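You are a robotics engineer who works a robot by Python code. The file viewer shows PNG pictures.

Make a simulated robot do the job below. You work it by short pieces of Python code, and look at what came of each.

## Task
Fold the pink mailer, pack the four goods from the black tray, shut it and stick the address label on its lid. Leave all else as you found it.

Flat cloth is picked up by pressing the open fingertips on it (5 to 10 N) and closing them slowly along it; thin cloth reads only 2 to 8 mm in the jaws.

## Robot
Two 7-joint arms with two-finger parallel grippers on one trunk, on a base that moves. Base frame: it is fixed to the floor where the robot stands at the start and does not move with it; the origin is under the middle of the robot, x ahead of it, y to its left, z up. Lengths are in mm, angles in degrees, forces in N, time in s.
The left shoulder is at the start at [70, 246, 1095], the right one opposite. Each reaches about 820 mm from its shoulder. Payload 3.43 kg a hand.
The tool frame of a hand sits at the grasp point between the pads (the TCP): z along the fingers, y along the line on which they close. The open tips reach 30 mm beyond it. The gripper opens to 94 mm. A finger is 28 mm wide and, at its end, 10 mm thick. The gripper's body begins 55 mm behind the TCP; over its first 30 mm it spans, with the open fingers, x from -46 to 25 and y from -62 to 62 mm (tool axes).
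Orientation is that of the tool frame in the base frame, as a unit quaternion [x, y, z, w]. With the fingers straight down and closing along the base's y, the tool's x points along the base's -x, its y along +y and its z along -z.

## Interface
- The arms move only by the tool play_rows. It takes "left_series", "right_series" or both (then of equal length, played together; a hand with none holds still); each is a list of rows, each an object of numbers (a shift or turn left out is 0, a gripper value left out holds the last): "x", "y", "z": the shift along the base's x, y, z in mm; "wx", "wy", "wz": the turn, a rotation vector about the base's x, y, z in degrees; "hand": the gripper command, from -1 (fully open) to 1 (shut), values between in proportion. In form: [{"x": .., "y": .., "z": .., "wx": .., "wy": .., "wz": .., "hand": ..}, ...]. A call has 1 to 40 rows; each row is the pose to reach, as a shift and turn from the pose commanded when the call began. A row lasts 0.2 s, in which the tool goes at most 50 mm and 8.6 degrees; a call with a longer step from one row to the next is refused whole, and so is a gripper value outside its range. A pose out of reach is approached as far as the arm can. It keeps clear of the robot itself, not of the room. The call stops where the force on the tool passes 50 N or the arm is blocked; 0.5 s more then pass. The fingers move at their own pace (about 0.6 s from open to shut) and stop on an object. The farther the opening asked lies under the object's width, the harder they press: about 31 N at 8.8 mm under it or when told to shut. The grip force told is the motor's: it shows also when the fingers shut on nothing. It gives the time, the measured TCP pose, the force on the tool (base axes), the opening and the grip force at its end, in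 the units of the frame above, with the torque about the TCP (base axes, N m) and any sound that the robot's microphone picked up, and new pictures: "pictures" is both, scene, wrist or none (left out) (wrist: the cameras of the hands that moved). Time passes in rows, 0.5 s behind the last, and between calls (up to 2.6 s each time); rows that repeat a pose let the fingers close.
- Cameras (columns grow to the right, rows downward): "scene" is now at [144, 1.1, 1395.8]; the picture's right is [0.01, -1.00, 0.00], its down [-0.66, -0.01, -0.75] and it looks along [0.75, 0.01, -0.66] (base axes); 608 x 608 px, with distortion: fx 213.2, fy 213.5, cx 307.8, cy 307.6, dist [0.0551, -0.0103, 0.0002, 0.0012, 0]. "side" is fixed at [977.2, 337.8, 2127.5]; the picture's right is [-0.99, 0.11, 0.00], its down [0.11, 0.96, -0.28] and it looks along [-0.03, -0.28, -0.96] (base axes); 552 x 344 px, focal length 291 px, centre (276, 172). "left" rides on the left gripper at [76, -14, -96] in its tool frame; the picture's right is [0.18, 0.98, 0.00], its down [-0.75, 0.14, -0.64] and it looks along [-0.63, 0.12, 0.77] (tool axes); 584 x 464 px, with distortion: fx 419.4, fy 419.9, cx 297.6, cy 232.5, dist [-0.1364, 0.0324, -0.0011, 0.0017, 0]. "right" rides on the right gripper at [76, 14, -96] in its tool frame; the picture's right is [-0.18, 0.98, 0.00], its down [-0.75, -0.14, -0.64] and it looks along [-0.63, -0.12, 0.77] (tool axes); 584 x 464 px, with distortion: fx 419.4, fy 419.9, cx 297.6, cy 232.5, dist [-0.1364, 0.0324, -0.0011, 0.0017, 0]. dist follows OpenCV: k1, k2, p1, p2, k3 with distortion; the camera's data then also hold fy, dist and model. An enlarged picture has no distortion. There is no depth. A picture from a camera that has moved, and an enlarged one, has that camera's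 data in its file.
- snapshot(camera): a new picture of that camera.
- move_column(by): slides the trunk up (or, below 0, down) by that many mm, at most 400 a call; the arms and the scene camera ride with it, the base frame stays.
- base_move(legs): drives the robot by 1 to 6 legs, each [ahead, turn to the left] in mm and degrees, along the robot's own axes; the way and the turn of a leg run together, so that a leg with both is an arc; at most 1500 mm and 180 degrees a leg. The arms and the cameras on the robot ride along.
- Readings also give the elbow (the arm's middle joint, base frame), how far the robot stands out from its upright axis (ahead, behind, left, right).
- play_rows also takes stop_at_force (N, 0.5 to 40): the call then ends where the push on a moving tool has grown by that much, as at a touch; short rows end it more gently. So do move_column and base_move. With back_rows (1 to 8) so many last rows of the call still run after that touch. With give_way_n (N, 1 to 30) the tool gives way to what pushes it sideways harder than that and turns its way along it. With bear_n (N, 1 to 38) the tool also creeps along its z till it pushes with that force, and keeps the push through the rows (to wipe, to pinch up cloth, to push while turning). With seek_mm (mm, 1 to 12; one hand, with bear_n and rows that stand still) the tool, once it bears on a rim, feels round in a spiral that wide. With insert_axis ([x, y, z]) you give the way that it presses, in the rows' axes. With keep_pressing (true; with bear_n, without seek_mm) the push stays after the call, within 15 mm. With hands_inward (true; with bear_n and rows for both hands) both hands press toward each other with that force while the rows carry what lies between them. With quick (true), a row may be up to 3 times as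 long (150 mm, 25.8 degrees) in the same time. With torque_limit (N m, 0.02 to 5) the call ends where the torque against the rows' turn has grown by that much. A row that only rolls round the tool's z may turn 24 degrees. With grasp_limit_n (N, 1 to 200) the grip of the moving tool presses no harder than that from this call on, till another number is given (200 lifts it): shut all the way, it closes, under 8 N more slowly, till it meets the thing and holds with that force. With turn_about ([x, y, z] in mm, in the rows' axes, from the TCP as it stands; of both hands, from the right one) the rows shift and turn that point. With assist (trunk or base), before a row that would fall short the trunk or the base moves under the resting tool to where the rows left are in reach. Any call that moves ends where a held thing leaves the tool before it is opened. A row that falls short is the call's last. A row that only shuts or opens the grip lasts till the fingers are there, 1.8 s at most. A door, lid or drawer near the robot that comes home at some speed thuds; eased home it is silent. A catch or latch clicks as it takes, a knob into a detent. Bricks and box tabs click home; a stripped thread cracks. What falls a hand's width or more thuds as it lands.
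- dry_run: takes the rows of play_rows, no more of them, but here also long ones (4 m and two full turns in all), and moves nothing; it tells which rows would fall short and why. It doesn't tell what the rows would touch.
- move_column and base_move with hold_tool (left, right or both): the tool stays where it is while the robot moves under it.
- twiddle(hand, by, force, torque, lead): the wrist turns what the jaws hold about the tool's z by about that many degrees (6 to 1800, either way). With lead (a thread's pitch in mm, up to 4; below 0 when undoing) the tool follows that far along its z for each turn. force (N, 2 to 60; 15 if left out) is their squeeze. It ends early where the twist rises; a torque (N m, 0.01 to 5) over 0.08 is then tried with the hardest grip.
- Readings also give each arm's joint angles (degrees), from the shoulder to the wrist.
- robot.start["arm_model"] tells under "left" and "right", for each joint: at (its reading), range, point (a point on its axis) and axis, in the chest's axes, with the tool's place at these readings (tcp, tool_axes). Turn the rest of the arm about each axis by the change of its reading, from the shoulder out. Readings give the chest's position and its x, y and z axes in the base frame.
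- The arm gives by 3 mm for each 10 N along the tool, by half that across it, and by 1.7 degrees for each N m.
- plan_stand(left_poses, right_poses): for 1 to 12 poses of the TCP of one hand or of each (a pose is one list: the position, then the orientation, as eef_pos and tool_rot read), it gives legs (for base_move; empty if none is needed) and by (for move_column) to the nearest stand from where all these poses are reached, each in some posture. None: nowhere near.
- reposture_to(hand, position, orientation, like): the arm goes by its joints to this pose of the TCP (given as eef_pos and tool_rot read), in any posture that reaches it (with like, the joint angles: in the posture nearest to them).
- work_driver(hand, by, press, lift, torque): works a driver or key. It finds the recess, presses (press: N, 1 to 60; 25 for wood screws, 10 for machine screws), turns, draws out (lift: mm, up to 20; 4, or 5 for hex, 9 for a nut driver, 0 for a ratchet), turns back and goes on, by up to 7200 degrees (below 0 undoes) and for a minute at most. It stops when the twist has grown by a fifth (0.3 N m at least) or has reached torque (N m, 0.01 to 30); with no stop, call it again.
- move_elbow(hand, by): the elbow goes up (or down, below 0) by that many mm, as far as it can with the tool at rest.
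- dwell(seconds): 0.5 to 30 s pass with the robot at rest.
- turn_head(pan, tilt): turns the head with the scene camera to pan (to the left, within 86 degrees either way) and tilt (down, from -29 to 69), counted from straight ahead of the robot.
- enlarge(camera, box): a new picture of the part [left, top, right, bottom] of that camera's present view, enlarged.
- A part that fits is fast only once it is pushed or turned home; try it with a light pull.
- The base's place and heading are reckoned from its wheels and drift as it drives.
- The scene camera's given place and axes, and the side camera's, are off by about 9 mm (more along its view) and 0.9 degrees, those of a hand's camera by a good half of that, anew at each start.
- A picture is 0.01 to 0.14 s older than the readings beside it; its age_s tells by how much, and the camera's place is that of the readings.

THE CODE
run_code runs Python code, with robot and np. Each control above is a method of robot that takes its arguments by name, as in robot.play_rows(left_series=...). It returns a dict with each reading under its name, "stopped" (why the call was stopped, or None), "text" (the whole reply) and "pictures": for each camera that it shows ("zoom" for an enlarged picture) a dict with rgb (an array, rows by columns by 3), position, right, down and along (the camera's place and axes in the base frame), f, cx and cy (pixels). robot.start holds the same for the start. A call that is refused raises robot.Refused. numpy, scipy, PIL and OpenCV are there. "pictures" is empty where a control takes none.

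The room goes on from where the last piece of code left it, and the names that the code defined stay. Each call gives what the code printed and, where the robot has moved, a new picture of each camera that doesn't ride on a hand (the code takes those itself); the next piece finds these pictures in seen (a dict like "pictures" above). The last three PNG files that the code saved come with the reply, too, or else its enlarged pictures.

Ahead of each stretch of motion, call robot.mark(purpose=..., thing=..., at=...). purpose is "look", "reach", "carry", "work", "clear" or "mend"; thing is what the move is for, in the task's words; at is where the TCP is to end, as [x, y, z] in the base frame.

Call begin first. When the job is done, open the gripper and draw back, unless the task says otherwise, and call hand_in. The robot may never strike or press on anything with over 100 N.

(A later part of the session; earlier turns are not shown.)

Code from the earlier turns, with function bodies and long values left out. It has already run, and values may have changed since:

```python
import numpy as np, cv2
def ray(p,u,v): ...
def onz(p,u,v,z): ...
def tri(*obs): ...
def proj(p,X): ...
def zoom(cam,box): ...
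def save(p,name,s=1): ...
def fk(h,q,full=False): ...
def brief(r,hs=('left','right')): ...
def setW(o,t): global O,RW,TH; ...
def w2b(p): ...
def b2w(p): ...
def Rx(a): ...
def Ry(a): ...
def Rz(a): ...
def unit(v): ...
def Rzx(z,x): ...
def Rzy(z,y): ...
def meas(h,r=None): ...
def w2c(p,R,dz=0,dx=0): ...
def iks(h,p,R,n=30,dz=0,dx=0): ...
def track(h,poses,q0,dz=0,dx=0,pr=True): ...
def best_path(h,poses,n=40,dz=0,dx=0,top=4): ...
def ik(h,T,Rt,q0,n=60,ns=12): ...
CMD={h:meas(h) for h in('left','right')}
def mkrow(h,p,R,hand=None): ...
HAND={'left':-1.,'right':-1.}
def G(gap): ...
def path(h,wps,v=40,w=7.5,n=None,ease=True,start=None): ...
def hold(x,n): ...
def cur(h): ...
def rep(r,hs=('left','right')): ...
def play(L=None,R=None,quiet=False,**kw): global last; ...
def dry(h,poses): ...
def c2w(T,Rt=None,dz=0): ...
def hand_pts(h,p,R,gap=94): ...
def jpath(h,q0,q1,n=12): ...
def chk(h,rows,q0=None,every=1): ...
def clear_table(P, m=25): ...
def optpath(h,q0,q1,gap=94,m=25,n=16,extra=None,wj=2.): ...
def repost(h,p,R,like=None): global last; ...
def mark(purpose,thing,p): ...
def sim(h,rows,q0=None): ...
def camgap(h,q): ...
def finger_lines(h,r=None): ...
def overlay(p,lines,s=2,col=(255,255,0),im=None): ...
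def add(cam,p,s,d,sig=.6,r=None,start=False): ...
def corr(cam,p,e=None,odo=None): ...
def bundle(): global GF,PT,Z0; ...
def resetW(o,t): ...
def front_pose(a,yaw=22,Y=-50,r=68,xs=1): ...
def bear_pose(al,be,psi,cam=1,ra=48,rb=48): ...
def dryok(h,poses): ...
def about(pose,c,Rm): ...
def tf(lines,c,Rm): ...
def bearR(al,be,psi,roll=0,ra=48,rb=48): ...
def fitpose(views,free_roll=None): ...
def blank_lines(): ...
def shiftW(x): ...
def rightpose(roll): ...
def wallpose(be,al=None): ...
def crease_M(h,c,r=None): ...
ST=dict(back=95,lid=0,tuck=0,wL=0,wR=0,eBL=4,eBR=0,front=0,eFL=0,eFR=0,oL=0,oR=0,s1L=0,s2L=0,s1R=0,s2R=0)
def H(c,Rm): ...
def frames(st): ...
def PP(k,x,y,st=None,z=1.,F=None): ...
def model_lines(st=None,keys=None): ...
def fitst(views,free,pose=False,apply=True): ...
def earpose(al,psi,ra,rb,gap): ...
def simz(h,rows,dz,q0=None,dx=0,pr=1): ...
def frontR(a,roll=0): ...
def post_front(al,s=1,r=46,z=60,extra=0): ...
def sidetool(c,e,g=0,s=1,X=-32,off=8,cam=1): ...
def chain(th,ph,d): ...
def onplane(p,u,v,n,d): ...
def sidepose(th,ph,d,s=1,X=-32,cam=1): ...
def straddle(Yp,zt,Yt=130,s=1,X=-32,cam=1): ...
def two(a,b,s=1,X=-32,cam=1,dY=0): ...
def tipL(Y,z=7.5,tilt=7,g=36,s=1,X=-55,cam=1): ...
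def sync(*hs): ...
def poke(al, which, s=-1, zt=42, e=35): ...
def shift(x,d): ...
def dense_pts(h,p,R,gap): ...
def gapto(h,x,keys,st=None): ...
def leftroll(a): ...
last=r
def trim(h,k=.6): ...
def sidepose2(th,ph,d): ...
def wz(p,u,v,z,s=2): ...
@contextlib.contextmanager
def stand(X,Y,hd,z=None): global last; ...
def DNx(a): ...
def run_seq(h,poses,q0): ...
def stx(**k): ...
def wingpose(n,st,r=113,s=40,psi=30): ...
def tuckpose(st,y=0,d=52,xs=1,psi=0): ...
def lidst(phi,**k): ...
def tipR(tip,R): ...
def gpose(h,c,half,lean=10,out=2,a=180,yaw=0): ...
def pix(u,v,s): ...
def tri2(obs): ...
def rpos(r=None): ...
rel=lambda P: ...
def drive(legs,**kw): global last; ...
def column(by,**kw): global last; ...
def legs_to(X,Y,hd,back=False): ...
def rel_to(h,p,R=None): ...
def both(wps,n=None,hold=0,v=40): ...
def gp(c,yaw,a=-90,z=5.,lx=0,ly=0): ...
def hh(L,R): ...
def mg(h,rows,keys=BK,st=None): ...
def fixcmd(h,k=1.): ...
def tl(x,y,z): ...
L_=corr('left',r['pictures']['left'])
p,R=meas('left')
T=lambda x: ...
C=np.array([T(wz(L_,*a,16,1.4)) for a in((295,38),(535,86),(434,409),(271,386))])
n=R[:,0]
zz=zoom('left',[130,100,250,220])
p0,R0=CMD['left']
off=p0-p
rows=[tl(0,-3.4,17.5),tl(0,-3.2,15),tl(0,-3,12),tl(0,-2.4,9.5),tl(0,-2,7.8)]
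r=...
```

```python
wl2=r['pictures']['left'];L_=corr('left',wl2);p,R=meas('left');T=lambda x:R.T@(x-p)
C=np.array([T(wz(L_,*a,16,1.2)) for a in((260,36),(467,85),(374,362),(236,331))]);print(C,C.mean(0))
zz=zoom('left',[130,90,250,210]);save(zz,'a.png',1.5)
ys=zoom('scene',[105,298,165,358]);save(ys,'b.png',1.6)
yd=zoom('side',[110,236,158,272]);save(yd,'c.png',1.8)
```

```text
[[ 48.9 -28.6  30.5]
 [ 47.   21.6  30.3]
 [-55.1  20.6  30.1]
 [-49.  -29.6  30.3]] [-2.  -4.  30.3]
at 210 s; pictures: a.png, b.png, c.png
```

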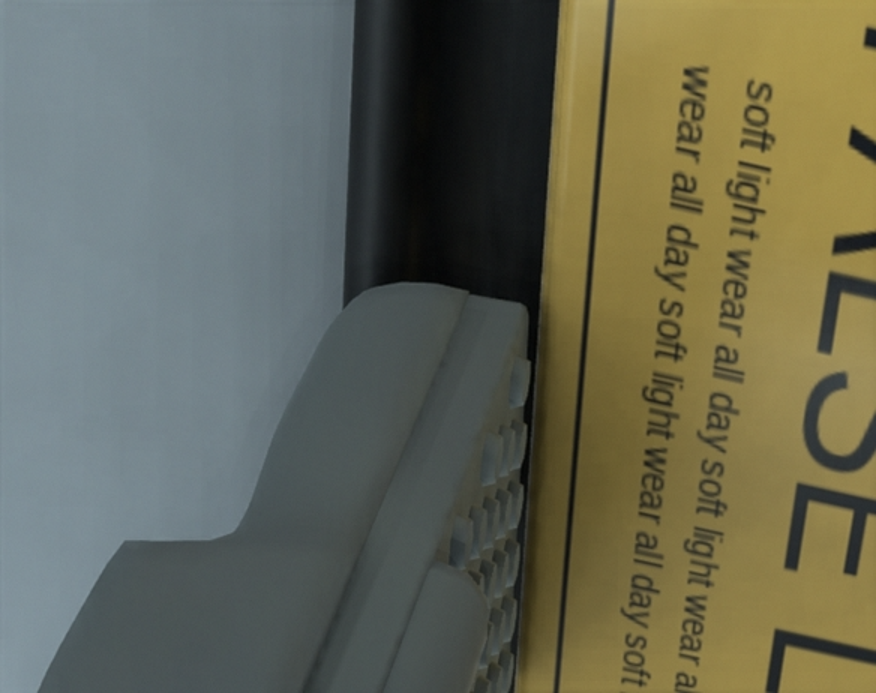

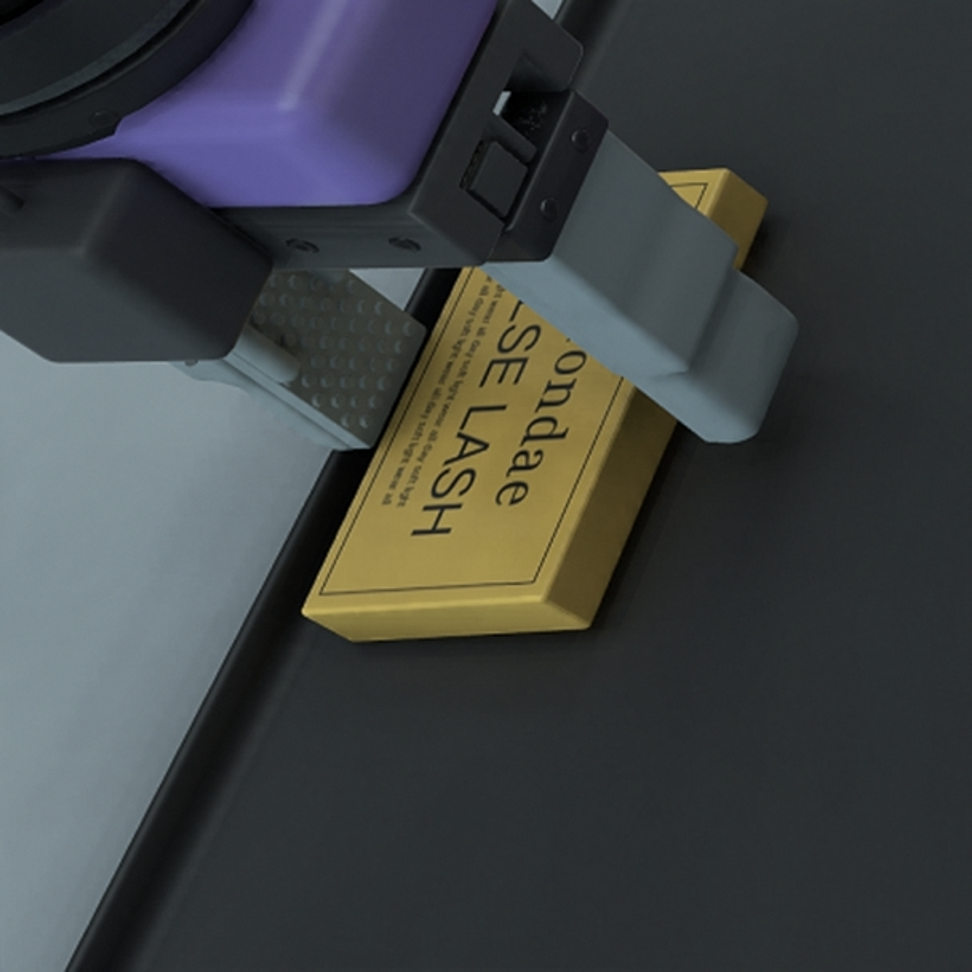

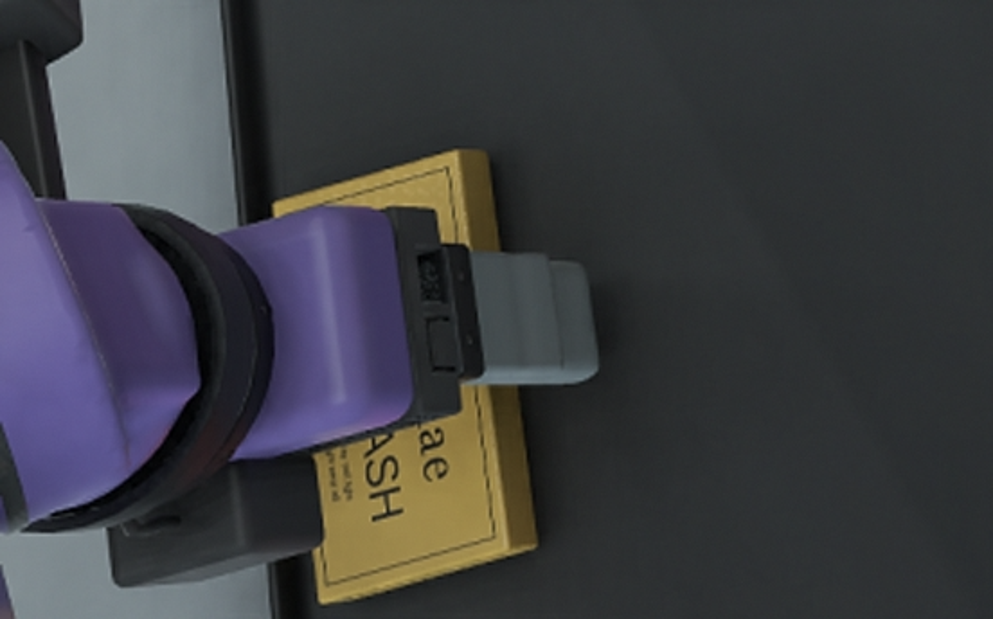

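```python
p0,R0=CMD['left'];off=p0-p
rows=[tl(0,0,19.5),tl(0,-.5,19.5)]
mark('mend','false lashes',rows[-1][0])
r=play(L=rows,pictures='wrist');wl2=r['pictures']['left'];save(wl2,'a.png',1.4)
zz=zoom('left',[130,90,250,210]);save(zz,'b.png',1.5)
```

```text
t=210.9 stop=None
 left p [-72.6 567.3  47.8] dp [-1.1 -1.2 -1.7] dw [-0.2  0.  -0. ] F [ 0.7 -0.2 -0.4] M [0.02, -0.02, 0.02] gap 64.6 gf 0.0 q [121, 72, 29, 83, 85, 72, -16]
 right p [ -11.5 -276.6  259.5] dp [-0.5  0.5 -0.1] dw [-0.  -0.2  0. ] F [ 0.4 -0.4  0.9] M [0.02, -0.03, 0.03] gap 20.5 gf 0.0 q [141, 66, 43, 106, 90, 94, -84]
 left joints allow a turn about the tool's z of: [150.0, -190.0]
 stops so far: 1, the hardest at 58 N
at 211 s; pictures: scene, side, a.png, b.png
```

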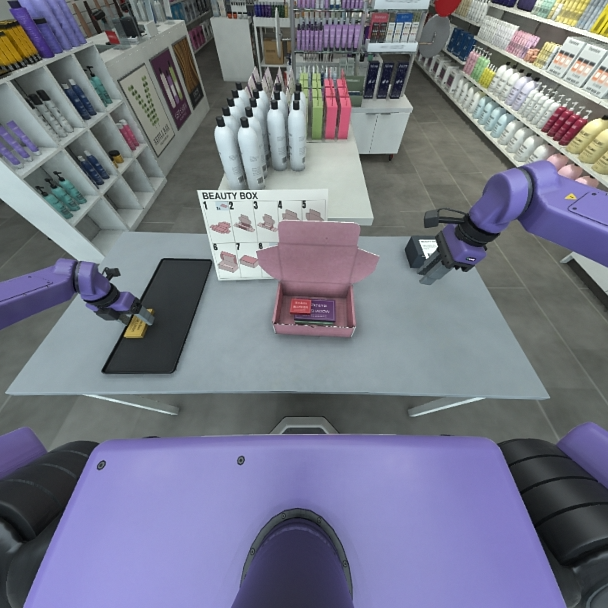

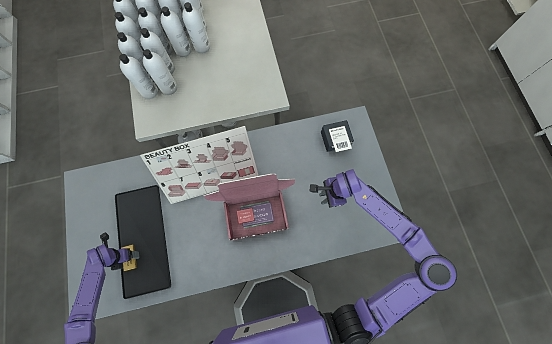

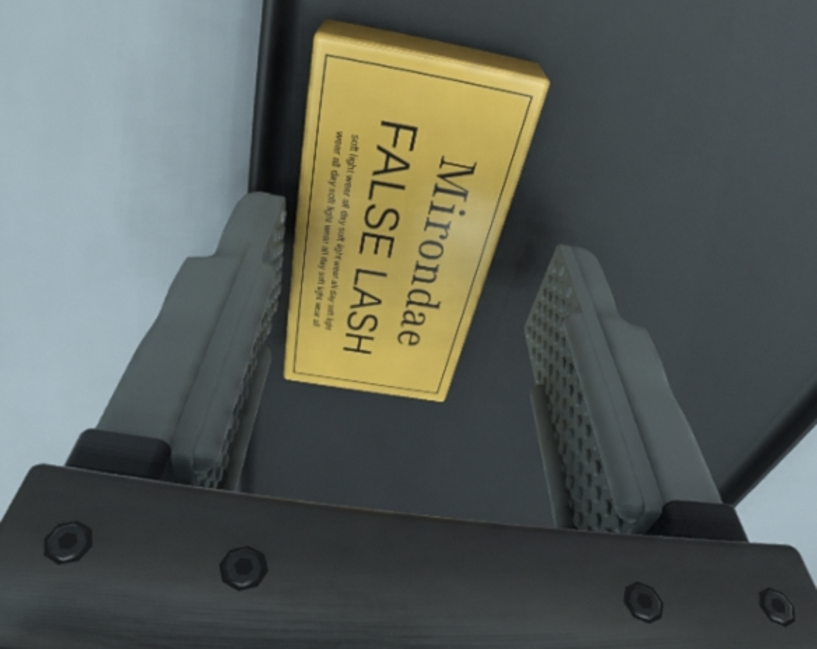

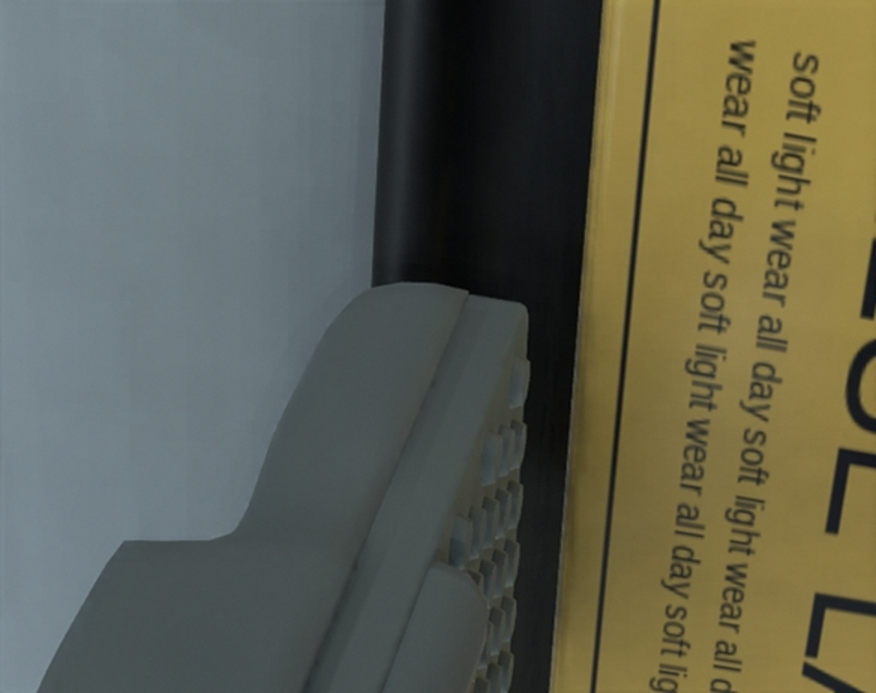

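```python
p,R=meas('left');p0,R0=CMD['left'];off=np.array([*(p0-p)[:2],0.])
rows=[tl(0,0,15.5),tl(0,0,13.2),tl(0,2,12.8),tl(0,6,12.8),tl(0,10,12.8),tl(0,12,12.8)]
mark('mend','false lashes',rows[-1][0])
r=play(L=rows,stop_at_force=5,pictures='wrist');wl2=r['pictures']['left'];save(wl2,'a.png',1.4)
```

```text
t=212.5 stop=None
 left p [-69.7 556.2  42.6] dp [ 0.8 -0.4 -0.2] dw [-0.2  0.  -0. ] F [ 0.6 -0.3 -0.3] M [0.02, -0.0, 0.01] gap 64.6 gf 0.0 q [120, 71, 29, 84, 84, 70, -14]
 right p [ -11.6 -276.6  259.5] dp [-0.6  0.5 -0.1] dw [-0.  -0.2  0. ] F [ 0.3 -0.3  0.1] M [-0.01, -0.01, 0.05] gap 20.5 gf 0.2 q [141, 66, 43, 106, 90, 94, -84]
 left joints allow a turn about the tool's z of: [150.0, -180.0]
 stops so far: 1, the hardest at 58 N
at 213 s; pictures: scene, side, a.png
```

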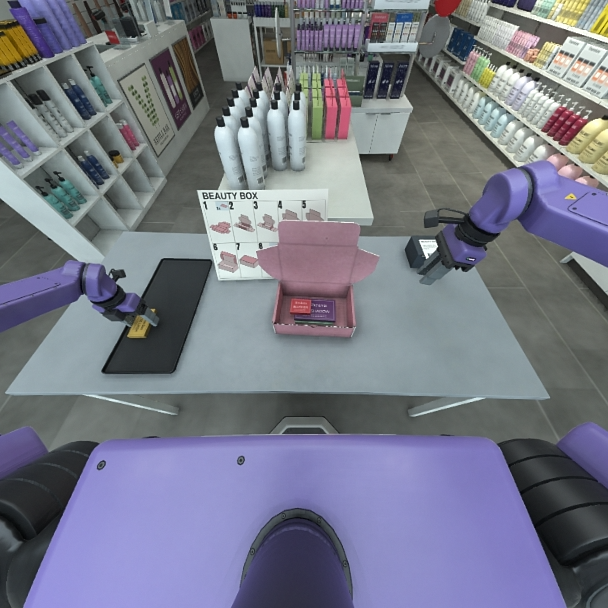

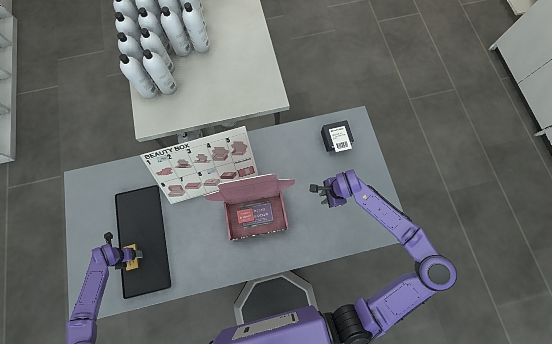

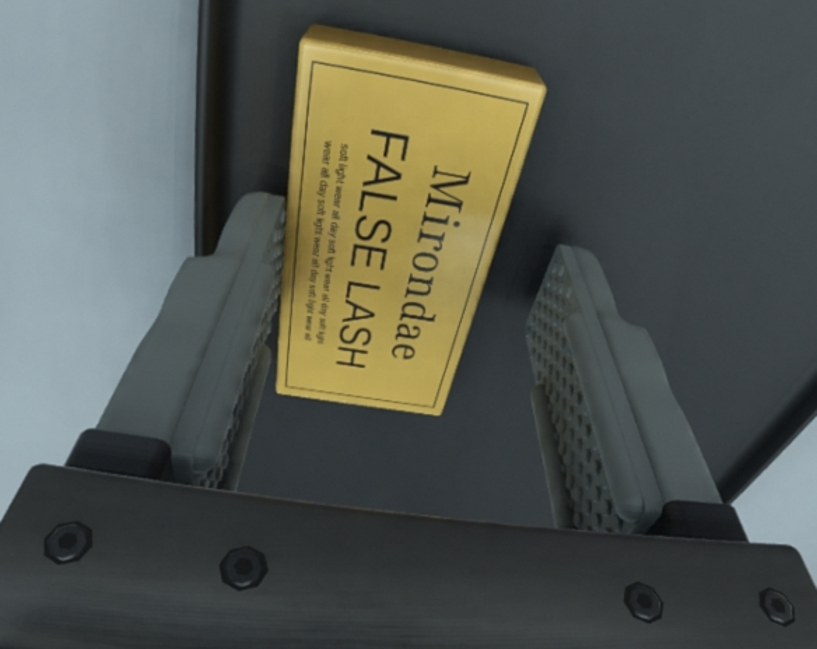

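```python
rows=[tl(0,10,11.5),tl(0,9.5,8.5),tl(0,9.5,6.6)]
mark('reach','false lashes',rows[-1][0])
r=play(L=rows,stop_at_force=5)
if not r['stopped']:
    t=CMD['left'];r=play(L=[t+(G(43.5),)]*2,pictures='wrist');save(r['pictures']['left'],'a.png',1.2)
    zp=meas('left')[0][2]-30
    if 46<r['left_finger_gap']<53:
        g=HAND['left'];p0,R0=CMD['left']
        rows=path('left',[(p0+[0,-3,28],R0,g),gp([-70,430],4,-22,z=88)+(g,),gp([-45,220],2,-58,z=112)+(g,),gp([0,10],0,-86,z=110)+(g,),gp([7,-40],0,z=82)+(g,),gp([7,-41],0,z=44)+(g,),gp([7,-41],0,z=zp+24)+(g,)],v=40,w=8)
        print(len(rows),mg('left',rows),dryok('left',rows),hh(rows,[CMD['right']+(G(20),)]))
        mark('carry','false lashes',rows[-1][0]);r=play(L=rows,pictures='wrist');save(r['pictures']['left'],'b.png',1.2)
```

```text
t=213.6 stop=None
 left p [-70.1 557.6  38.4] dp [ 0.6 -1.4  1.8] dw [-0.1  0.1  0. ] F [ 0.5 -0.   0.3] M [-0.0, -0.02, -0.01] gap 64.6 gf 0.0 q [119, 71, 30, 84, 85, 69, -14]
 right p [ -11.5 -276.5  259.4] dp [-0.5  0.6 -0.2] dw [-0.  -0.2  0. ] F [ 0.   0.2 -0.2] M [-0.02, 0.0, 0.01] gap 20.5 gf 0.0 q [141, 66, 43, 106, 90, 94, -84]
 left joints allow a turn about the tool's z of: [150.0, -180.0]
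 stops so far: 1, the hardest at 58 N
t=214.4 stop=None
 left p [-70.  557.6  38.4] dp [ 0.7 -1.4  1.8] dw [-0.1  0.1  0.1] F [0.3 1.2 0.2] M [-0.02, -0.04, 0.01] gap 48.6 gf 15.6 q [119, 71, 30, 84, 85, 69, -14]
 right p [ -11.5 -276.6  259.5] dp [-0.5  0.5 -0.1] dw [-0.  -0.2  0. ] F [ 0.9 -0.4 -0.6] M [-0.0, -0.03, -0.03] gap 20.5 gf 0.1 q [141, 66, 43, 106, 90, 94, -84]
 left joints allow a turn about the tool's z of: [150.0, -180.0]
 stops so far: 1, the hardest at 58 N
19 (23, 'lid') (True, 'every row is in reach') 118
t=218.8 stop=None
 left p [  8.9 -41.7  61.9] dp [ 1.9 -0.7 -0.5] dw [0.2 0.2 0.1] F [ 0.2  0.1 -0.4] M [0.01, -0.01, 0.02] gap 48.6 gf 16.0 q [97, -7, 59, 64, 90, 77, -51]
 right p [ -11.5 -277.1  259.3] dp [-0.5 -0.  -0.3] dw [-0.  -0.2  0. ] F [-0.2 -0.7 -0.6] M [0.01, -0.0, 0.01] gap 20.5 gf 0.0 q [141, 66, 43, 106, 90, 94, -84]
 left joints allow a turn about the tool's z of: [120.0, -220.0]
 stops so far: 1, the hardest at 58 N
at 219 s; pictures: scene, side, a.png, b.png
```

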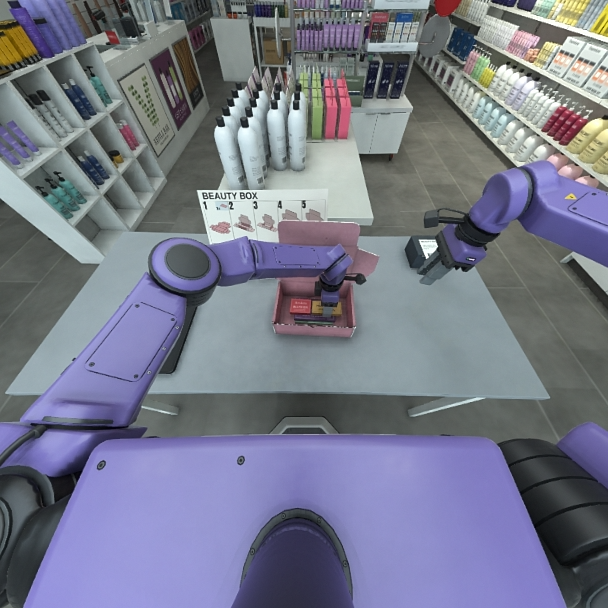

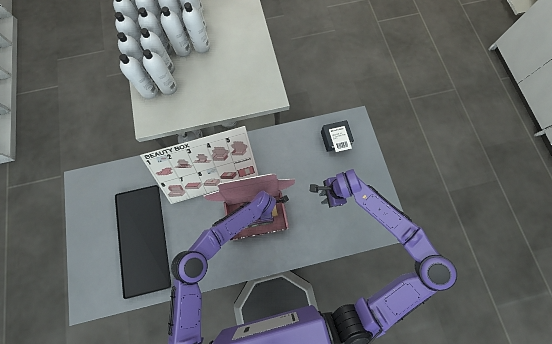

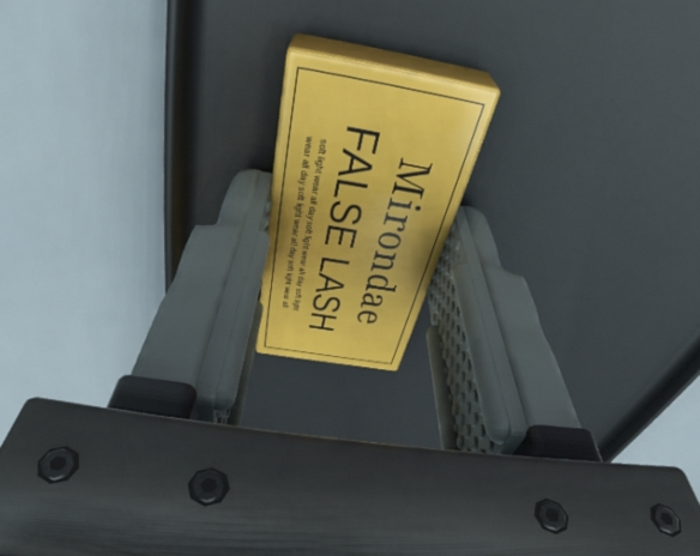

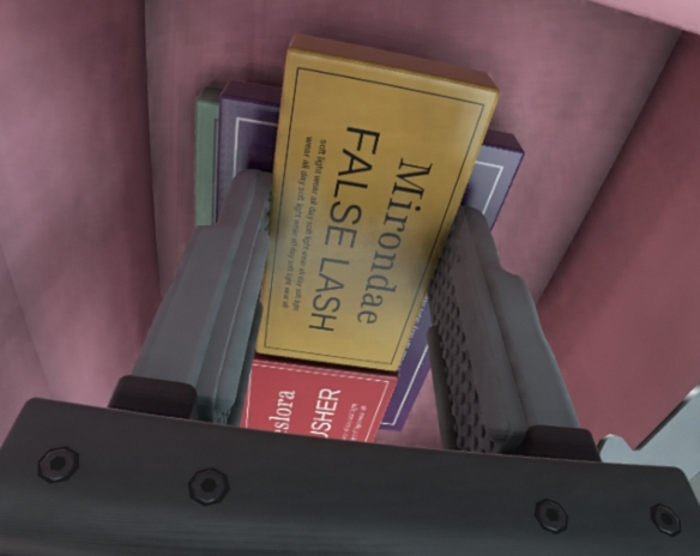

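```python
qL=last['left_joint angles'];qR=last['right_joint angles']
def wtip(s,psi,ins=19):
    # tip centre that lies ins mm inside the wing's front edge, entering at span s
    a=np.radians(psi);r=147.5-25*s/67.5;return r-ins*np.cos(a),s-ins*np.sin(a)
for psi in(20,28,36,44):
  for s_ in(42,52):
    r_,s2_=wtip(s_,psi,17);out=[]
    for w in(0,30,60,80,97):
        st=lidst(90,wL=w,tuck=60);out.append(gapto('left',wingpose('L',st,r_,s2_,psi)+(G(3),),['tuck'],st)[0])
    st=lidst(36,wL=97,tuck=60);x=wingpose('L',st,r_,s2_,psi)
    rel_=[gapto('left',(x[0]-d*x[1][:,2]+[0,4,0],x[1],G(16)),['tuck'],st)[0] for d in(0,20,40,70)]
    print(psi,s_,np.round([r_,s2_]),'tuck',out,'lid',gapto('left',x+(G(3),),['lid'],st),'walls',gapto('left',x+(G(16),),['iL','oL','front'],st),'out',rel_)
for zc in(363,423):
  with stand(*rpos(),zc):
    for psi in (28,):
      r_,s2_=wtip(50,psi,17)
      for n,h,q0 in(('L','left',[104,45,65,85,108,75,-85]),('R','right',[104,45,65,85,108,75,-85])):
        print(zc,psi,h);run_seq(h,[(nm,*wingpose(n,lidst(ph,**{'w'+n:w}),r_,s2_,psi)) for nm,ph,w in(('w0',95,0),('w50',85,50),('w97',72,97),('l55',55,97),('l36',36,97))],q0)
```

```text
20 42 [116.  36.] tuck [36, 27, 11, -1, 0] lid (20, 'lid') walls (21, 'oL') out [0, -1, 0, -1]
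20 52 [112.  46.] tuck [47, 34, 14, 4, 0] lid (30, 'lid') walls (11, 'oL') out [-1, 1, -1, 1]
28 42 [117.  34.] tuck [36, 32, 15, 2, 1] lid (19, 'lid') walls (23, 'oL') out [0, -1, 0, -1]
28 52 [113.  44.] tuck [47, 42, 21, 10, 3] lid (29, 'lid') walls (13, 'oL') out [3, 2, 3, 3]
36 42 [118.  32.] tuck [35, 33, 19, 8, 2] lid (18, 'lid') walls (25, 'oL') out [1, 0, 1, 1]
36 52 [114.  42.] tuck [46, 44, 29, 16, 7] lid (28, 'lid') walls (15, 'oL') out [7, 10, 10, 11]
44 42 [120.  30.] tuck [33, 33, 23, 14, 7] lid (17, 'lid') walls (21, 'oL') out [7, 8, 8, 9]
44 52 [116.  40.] tuck [43, 43, 33, 24, 12] lid (27, 'lid') walls (11, 'oL') out [12, 18, 18, 18]
363 28 left
   w0 [104.  30.  68.  65. 109.  89. -93.] err 0 j4max 65 cam 117 elbow [-197.  390.  419.]
   w50 [112.  49.  67. 113.  71.  58.   7.] err 0 j4max 113 cam 117 elbow [-261.  466.  433.]
   w97 [108.  34.  67. 126.  20.  91.  79.] err 0 j4max 126 cam 117 elbow [-212.  410.  429.]
   l55 [104.  29.  55. 133. -13. 106.  92.] err 0 j4max 133 cam 108 elbow [-195.  388.  413.]
   l36 [ 96.  15.  40. 127. -51. 135.  93.] err 0 j4max 133 cam 78 elbow [-167.  326.  373.]
363 28 right
   w0 [108.  44.  66.  76. 107.  87. -89.] err 0 j4max 76 cam 117 elbow [-190. -407.  421.]
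   w50 [114.  63.  66. 120.  66.  63.   6.] err 0 j4max 120 cam 117 elbow [-256. -473.  415.]
   w97 [107.  47.  67. 133.  16.  96.  76.] err 0 j4max 133 cam 116 elbow [-196. -417.  416.]
   l55 [104.  40.  53. 139. -20. 111.  89.] err 0 j4max 139 cam 105 elbow [-176. -392.  403.]
   l36 [ 97.  22.  36. 132. -60. 144.  88.] err 0 j4max 139 cam 70 elbow [-139. -315.  371.]
423 28 left
   w0 [ 99.  30.  68.  64. 110.  83. -93.] err 0 j4max 64 cam 117 elbow [-192.  389.  451.]
   w50 [107.  47.  63. 112.  65.  51.  13.] err 0 j4max 112 cam 117 elbow [-251.  462.  474.]
   w97 [ 98.  33.  65. 123.  10.  90.  82.] err 0 j4max 123 cam 117 elbow [-201.  405.  448.]
   l55 [ 94.  27.  53. 127. -24. 106.  93.] err 0 j4max 127 cam 107 elbow [-187.  382.  423.]
   l36 [ 82.  18.  43. 117. -62. 132.  90.] err 0 j4max 126 cam 82 elbow [-178.  341.  361.]
423 28 right
   w0 [102.  44.  65.  75. 108.  80. -89.] err 0 j4max 75 cam 117 elbow [-184. -405.  457.]
   w50 [108.  61.  62. 119.  60.  55.  12.] err 0 j4max 119 cam 117 elbow [-247. -469.  460.]
   w97 [ 98.  45.  64. 130.   6.  94.  81.] err 0 j4max 130 cam 116 elbow [-185. -410.  442.]
   l55 [ 93.  38.  50. 133. -30. 111.  92.] err 0 j4max 133 cam 104 elbow [-166. -382.  419.]
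   l36 [ 80.  27.  41. 122. -70. 139.  85.] err 0 j4max 132 cam 76 elbow [-153. -335.  357.]
at 219 s; pictures: none, as the robot has not moved
```

```python
PSI=38;r_,s2_=wtip(53,PSI,17);print(r_,s2_)
def wseq(n,end=39,dx=0):
    out=[]
    for t in np.linspace(0,1,26):
        w=97*min(1,t/.6);ph=np.interp(t,[0,.25,.6,1],[95,90,72,end]);x=wingpose(n,lidst(ph,**{'w'+n:w}),r_,s2_,PSI);out.append((x[0]+[dx*t,0,0],x[1],G(3)))
    return out
for dz in(0,-58):
  for dx in(0,40):
    for n,h in(('L','left'),('R','right')):
        rows=[(x[0]+[0,0,dz],x[1],x[2]) for x in wseq(n,dx=dx)]
        ok,t=dryok(h,rows)
        with stand(*rpos(),363-dz): qs,_=sim(h,wseq(n,dx=dx),[104,45,65,85,108,75,-85]);
        print(dz,dx,h,t[:260],None if qs is None else (np.round(qs[-1]),qs[:,3].max().round(),round(camgap(h,qs[-1]))))
```

```text
114.47418755905609 42.53375491946381
0 0 left every row is in reach (array([ 89.,  17.,  43., 123., -70., 145.,  79.]), np.float64(132.0), 75)
0 0 right every row is in reach (array([ 86.,  28.,  43., 128., -84., 154.,  69.]), np.float64(138.0), 72)
0 40 left every row is in reach (array([ 87.,  21.,  48., 118., -62., 130.,  86.]), np.float64(127.0), 88)
0 40 right right hand would fall short: row 16 (row 16: the arm would meet the other arm; short by 9.0 mm and 7.0 degrees; another posture of the arm reaches the last pose; with assist the robot looks for a place from which the rows are in reach) (array([ 85.,  32.,  46., 124., -71., 136.,  81.]), np.float64(134.0), 84)
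-58 0 left every row is in reach (array([ 69.,  24.,  52., 114., -80., 133.,  79.]), np.float64(127.0), 88)
-58 0 right every row is in reach (array([ 64.,  35.,  55., 118., -88., 137.,  74.]), np.float64(134.0), 87)
-58 40 left every row is in reach (array([ 72.,  24.,  53., 108., -70., 124.,  87.]), np.float64(123.0), 93)
-58 40 right every row is in reach (array([ 71.,  33.,  53., 114., -77., 130.,  83.]), np.float64(130.0), 89)
at 219 s; pictures: scene, side
```

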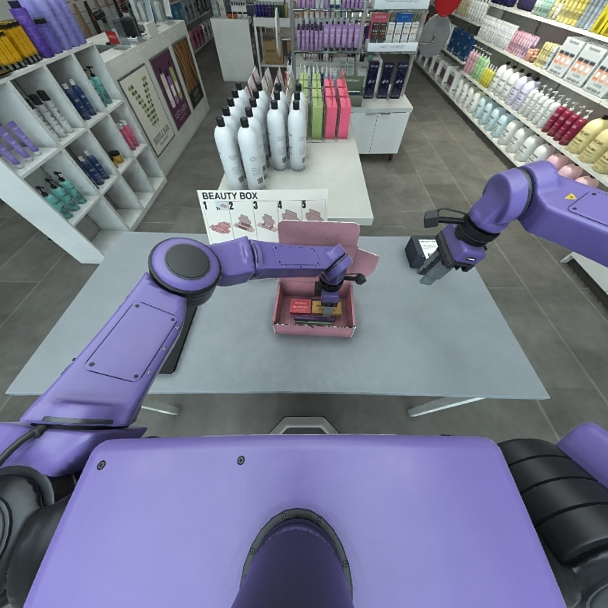

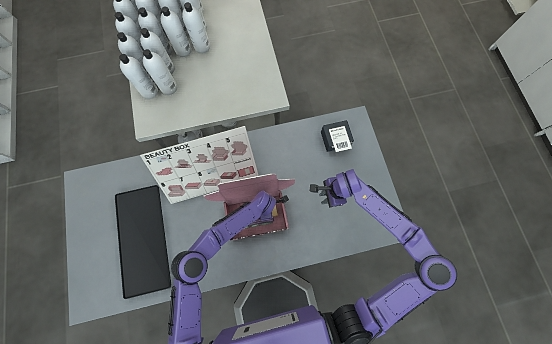

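```python
p0,R0=CMD['left']
a1=[(p0+[0,0,-1.5],R0,HAND['left']),(p0+[0,0,-1.5],R0,G(60)),(p0+[0,0,2],R0,G(60))]
mark('clear','false lashes',p0+[0,0,60]);play(L=a1,quiet=True);column(58)
fixcmd('left',.5);fixcmd('right',.5)
def back(x,d): return (x[0]-d*x[1][:,2],x[1])
wL0=back(wingpose('L',ST,r_,s2_,PSI),52);tk0=back(tuckpose(ST,y=0,d=54,psi=25),42)
a2=path('left',[gp([2,-10],0,z=125)+(G(50),),tipR([5,130,200],Rx(-15)@DNx(-90))+(G(35),),(wL0[0]+[-50,14,14],wL0[1],G(24)),wL0+(G(24),)])
b2=[CMD['right']+(G(24),)]*2+path('right',[(tk0[0]+[-45,-120,12],Rx(20)@DNx(90),G(24)),tk0+(G(24),)],v=30)
print(len(a2),len(b2),hh(a2,b2),mg('left',a2),mg('right',b2),dryok('left',a2),dryok('right',b2)[1][:200])
```

```text
t=221.3 stop=None
 left p [  8.8 -43.5 121.6] dp [ 0.3 -1.8  1.3] dw [0.2 0.2 0.1] F [ 0.6  0.7 -0.1] M [0.0, 0.0, -0.01] gap 59.6 gf 0.1 q [98, -7, 58, 64, 92, 77, -51]
 right p [ -11.3 -277.1  317.2] dp [-0.4  0.2 -0.3] dw [-0.  -0.2  0. ] F [ 0.2 -0.6  0.1] M [-0.02, 0.04, 0.0] gap 20.5 gf 0.0 q [142, 66, 43, 106, 90, 94, -85]
 stops so far: 1, the hardest at 58 N
chest z 419.79999999999995
12 13 131 (31, 'lid') (18, 'tuck') (True, 'every row is in reach') every row is in reach
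at 221 s; pictures: scene, side
```

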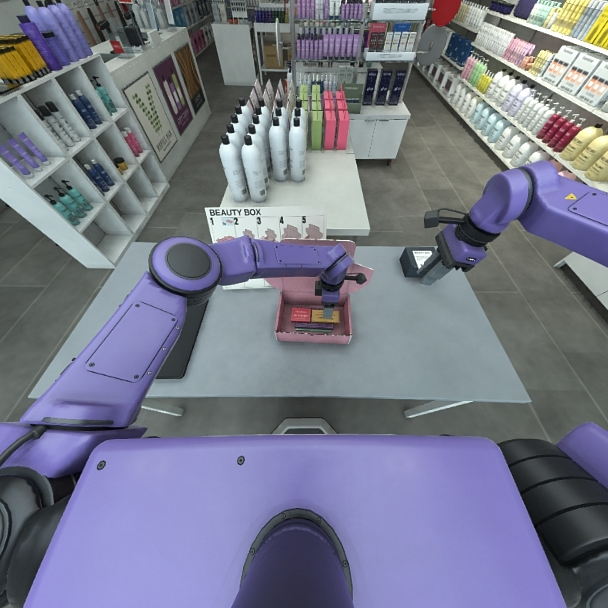

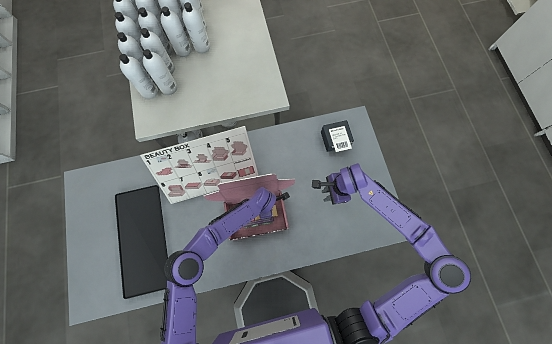

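```python
mark('reach','mailer lid tuck flap',tk0[0]);r=play(L=a2,R=b2,pictures='wrist');wl=r['pictures']['left'];wr=r['pictures']['right']
sc=zoom('scene',[250,225,380,355])
im=overlay(corr('scene',sc),model_lines(ST,['lid','tuck','wL','wR','front','back','oL','oR']),1.7);im.save('a.png')
overlay(corr('right',wr),model_lines(ST,['lid','tuck']),1.6).save('b.png');overlay(corr('left',wl),model_lines(ST,['lid','wL']),1.6).save('c.png')
```

```text
t=224.4 stop=None
 left p [ 99.4 207.3 256.8] dp [ 0.7 -0.2  0.9] dw [-0.2  0.3  0.2] F [-0.3 -0.3  0.2] M [-0.02, -0.01, -0.01] gap 23.9 gf 0.0 q [99, 34, 70, 60, 116, 89, -103]
 right p [107.4 -28.8 350.6] dp [0.6 1.7 0.9] dw [-0.2 -0.4 -0.1] F [-0.4  0.1 -0.2] M [0.02, -0.01, 0.02] gap 24.4 gf 0.0 q [115, 20, 64, 61, 114, 90, -81]
 left joints allow a turn about the tool's z of: [70.0, -290.0]
 right joints allow a turn about the tool's z of: [270.0, -90.0]
 stops so far: 1, the hardest at 58 N
at 224 s; pictures: scene, side, a.png, b.png, c.png
```

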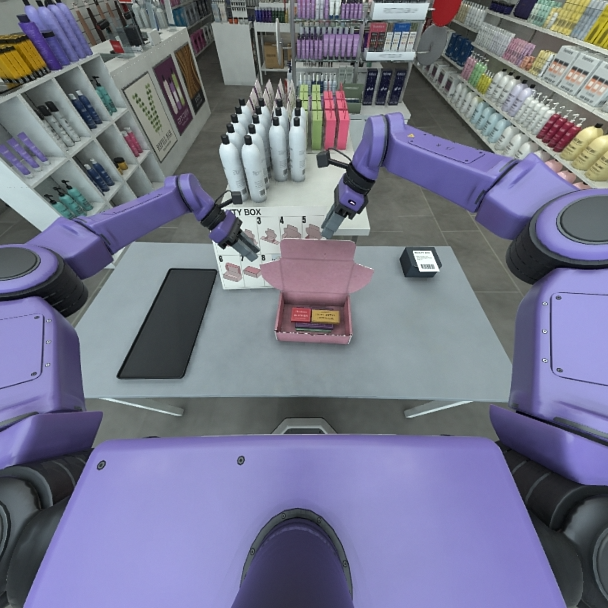

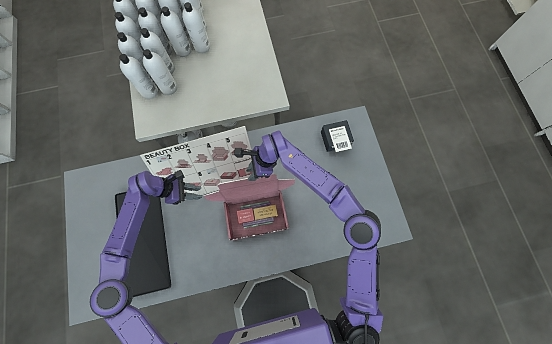

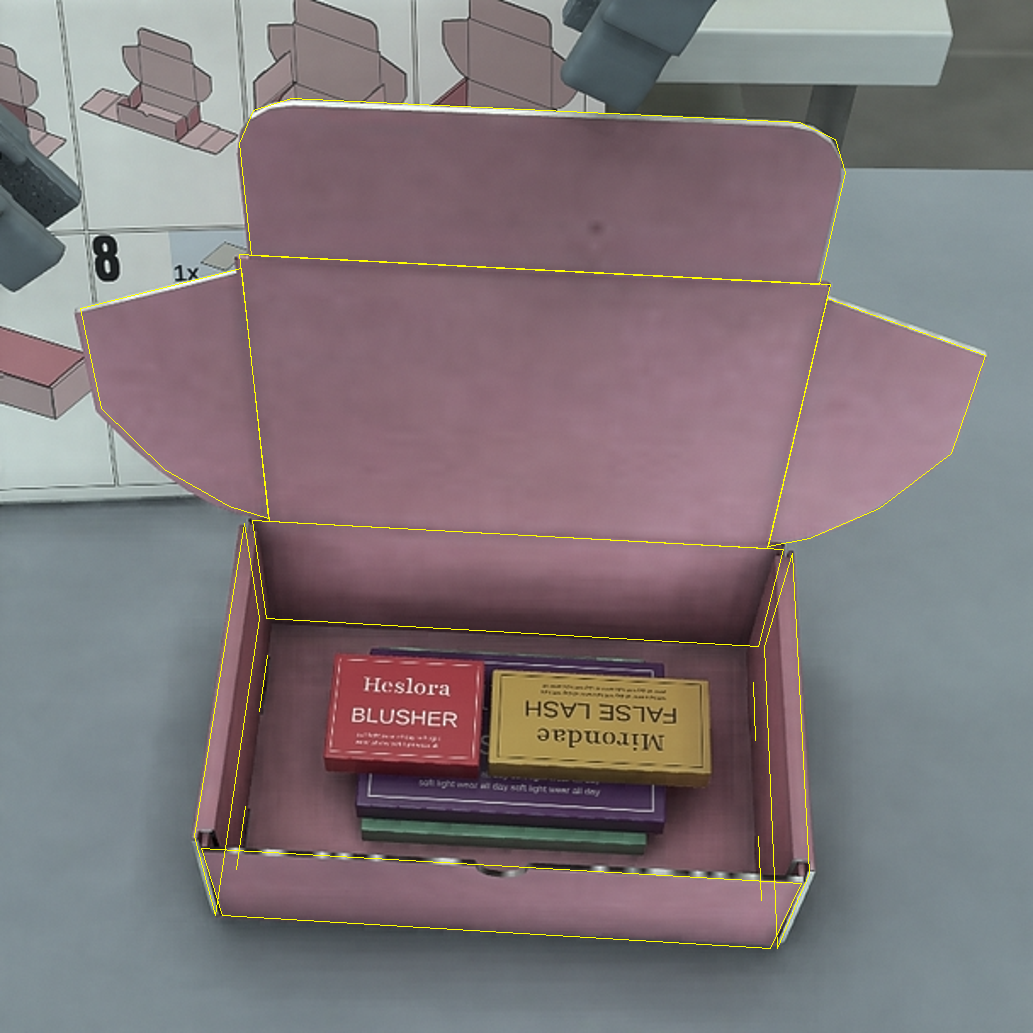

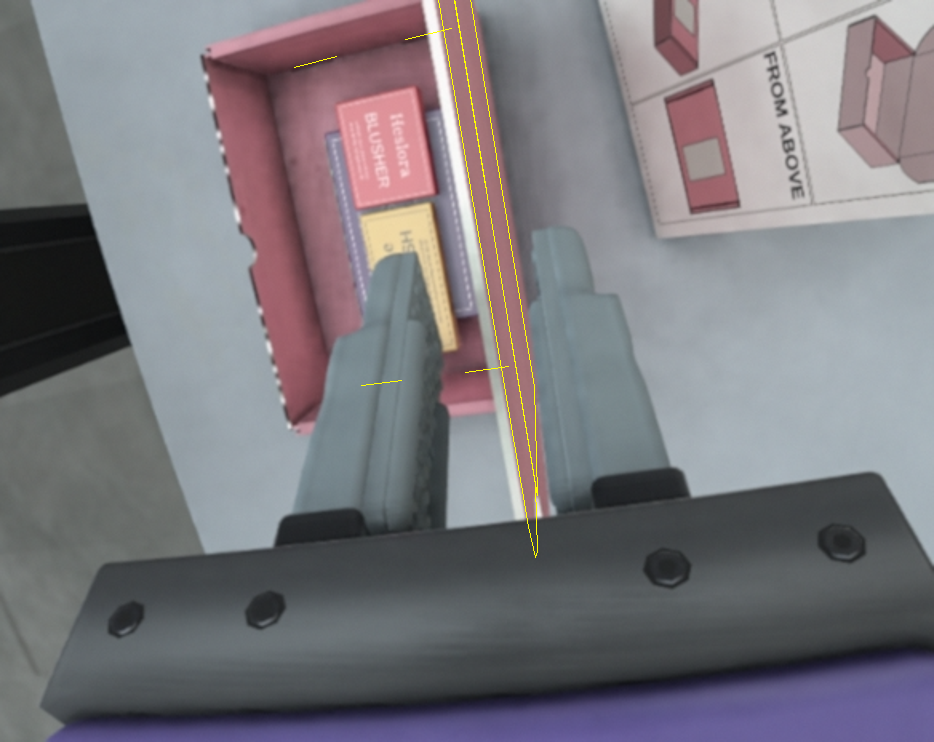

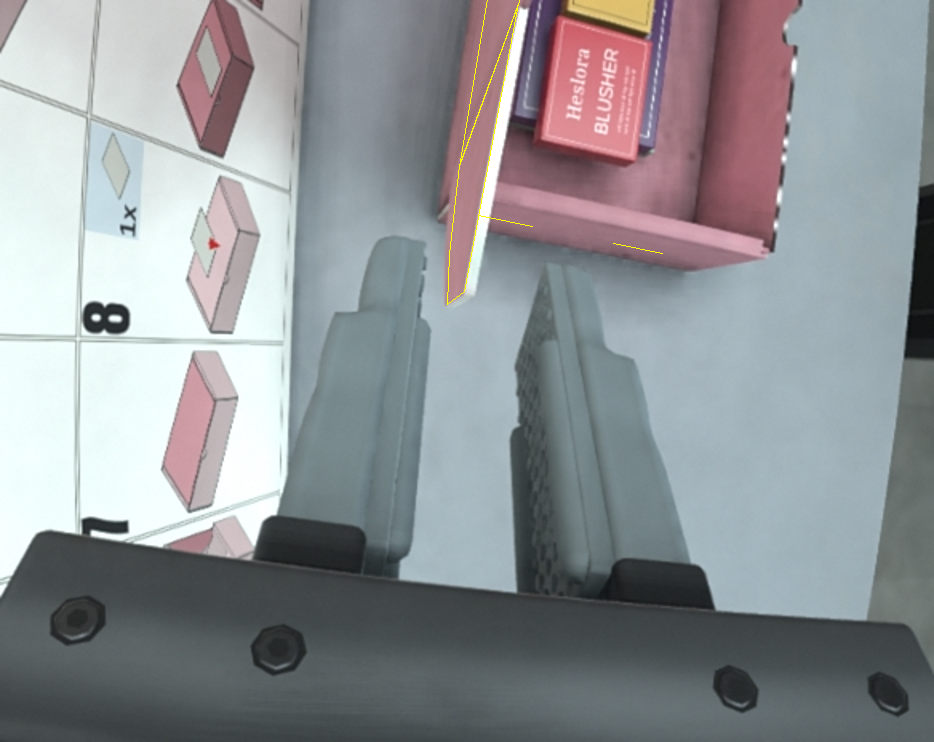

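```python
fixcmd('right',.6)
tk=tuckpose(ST,y=0,d=42,psi=25);tk=(tk[0]+[-1,0,0],tk[1])
Ck=PP('lid',310.5,0)+[-1,0,0];print(Ck)
def tfold(a,dz=-2.): x=about(tk,Ck,Ry(-a));return (x[0]+[0,0,dz*min(1,a/20)],x[1],1)
rows=path('right',[tk+(G(24),)],v=22)
fold=[tfold(a) for a in np.r_[3,np.linspace(9,98,14),102,104]]
print(dryok('right',rows+fold),mg('right',fold[-1:],['lid','wL','wR']),hh([CMD['left']+(G(24),)],fold))
qs,_=sim('right',rows+fold);print(np.round(qs[-1]),qs[:,3].max())
mark('reach','mailer lid tuck flap',tk[0]);r=play(R=rows+[tk+(1,)]*2,pictures='wrist');save(r['pictures']['right'],'a.png',1.3)
```

```text
[ 95.5   0.  230.9]
(True, 'every row is in reach') (32, 'lid') 141
[ 81.  37.  59. 115. -70.  86.   6.] 125.24737034660333
t=226.3 stop=None
 left p [ 99.4 207.7 256.7] dp [0.8 0.2 0.8] dw [-0.2  0.3  0.2] F [ 0.2 -0.5 -0.9] M [0.0, 0.0, -0.01] gap 23.9 gf 0.1 q [99, 34, 70, 60, 116, 89, -103]
 right p [100.2 -13.7 299.1] dp [-1.3 -1.  -0.7] dw [ 0.1 -0.   0.2] F [ 0.4 -0.6  1.3] M [0.04, -0.02, 0.09] gap 6.3 gf 30.4 q [110, 20, 64, 65, 114, 83, -77]
 right joints allow a turn about the tool's z of: [260.0, -90.0]
 stops so far: 1, the hardest at 58 N
at 226 s; pictures: scene, side, a.png
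```

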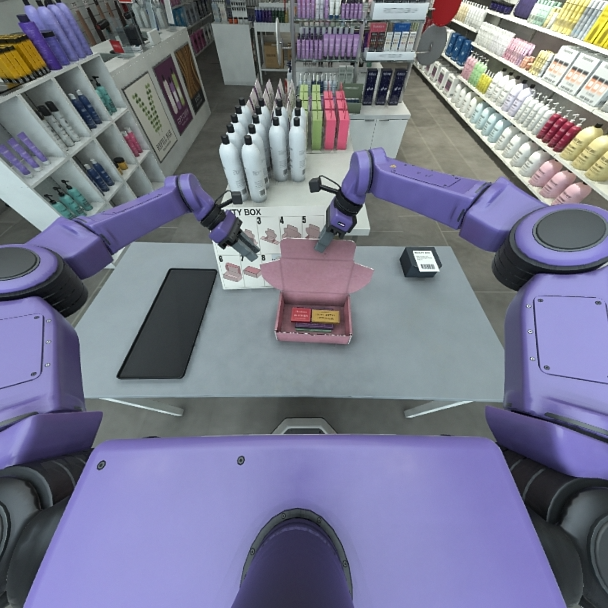

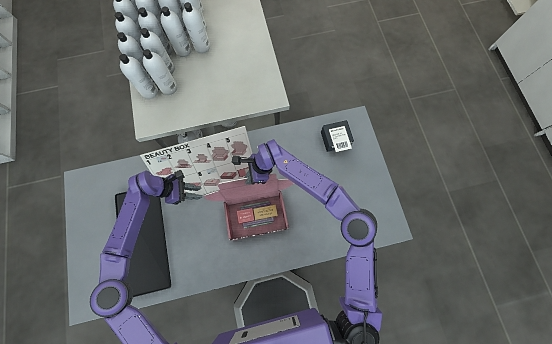

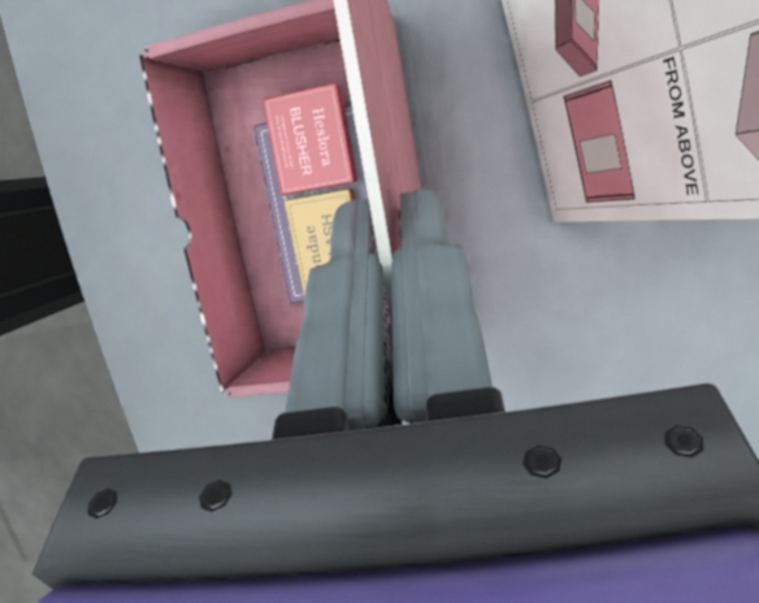

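```python
mark('work','mailer lid tuck flap',fold[-1][0]);r=play(R=fold,pictures='wrist');wr=r['pictures']['right']
sc=zoom('scene',[250,225,380,355]);sd=zoom('side',[195,160,310,250])
st=stx(tuck=100);K=['lid','tuck','wL','wR','front','back','oL','oR']
overlay(corr('scene',sc),model_lines(st,K),1.7).save('a.png');overlay(corr('side',sd),model_lines(st,K),2).save('b.png');overlay(corr('right',wr),model_lines(st,['lid','tuck']),1.5).save('c.png')
```

```text
t=230.2 stop=None
 left p [ 98.9 207.  257.2] dp [ 0.2 -0.5  1.3] dw [-0.1  0.2 -0.1] F [-0.4  0.2 -0.1] M [-0.0, -0.01, 0.0] gap 23.9 gf 0.0 q [99, 34, 70, 60, 116, 89, -103]
 right p [ 25.6 -14.2 220. ] dp [-1.6 -1.5  2. ] dw [-0.1 -0.2 -0.1] F [-0.4 -1.7  5.7] M [-0.11, -0.21, -0.04] gap 6.3 gf 31.3 q [98, 25, 40, 115, -66, 100, 13]
 right joints allow a turn about the tool's z of: [170.0, -190.0]
 stops so far: 1, the hardest at 58 N
at 230 s; pictures: scene, side, a.png, b.png, c.png
```

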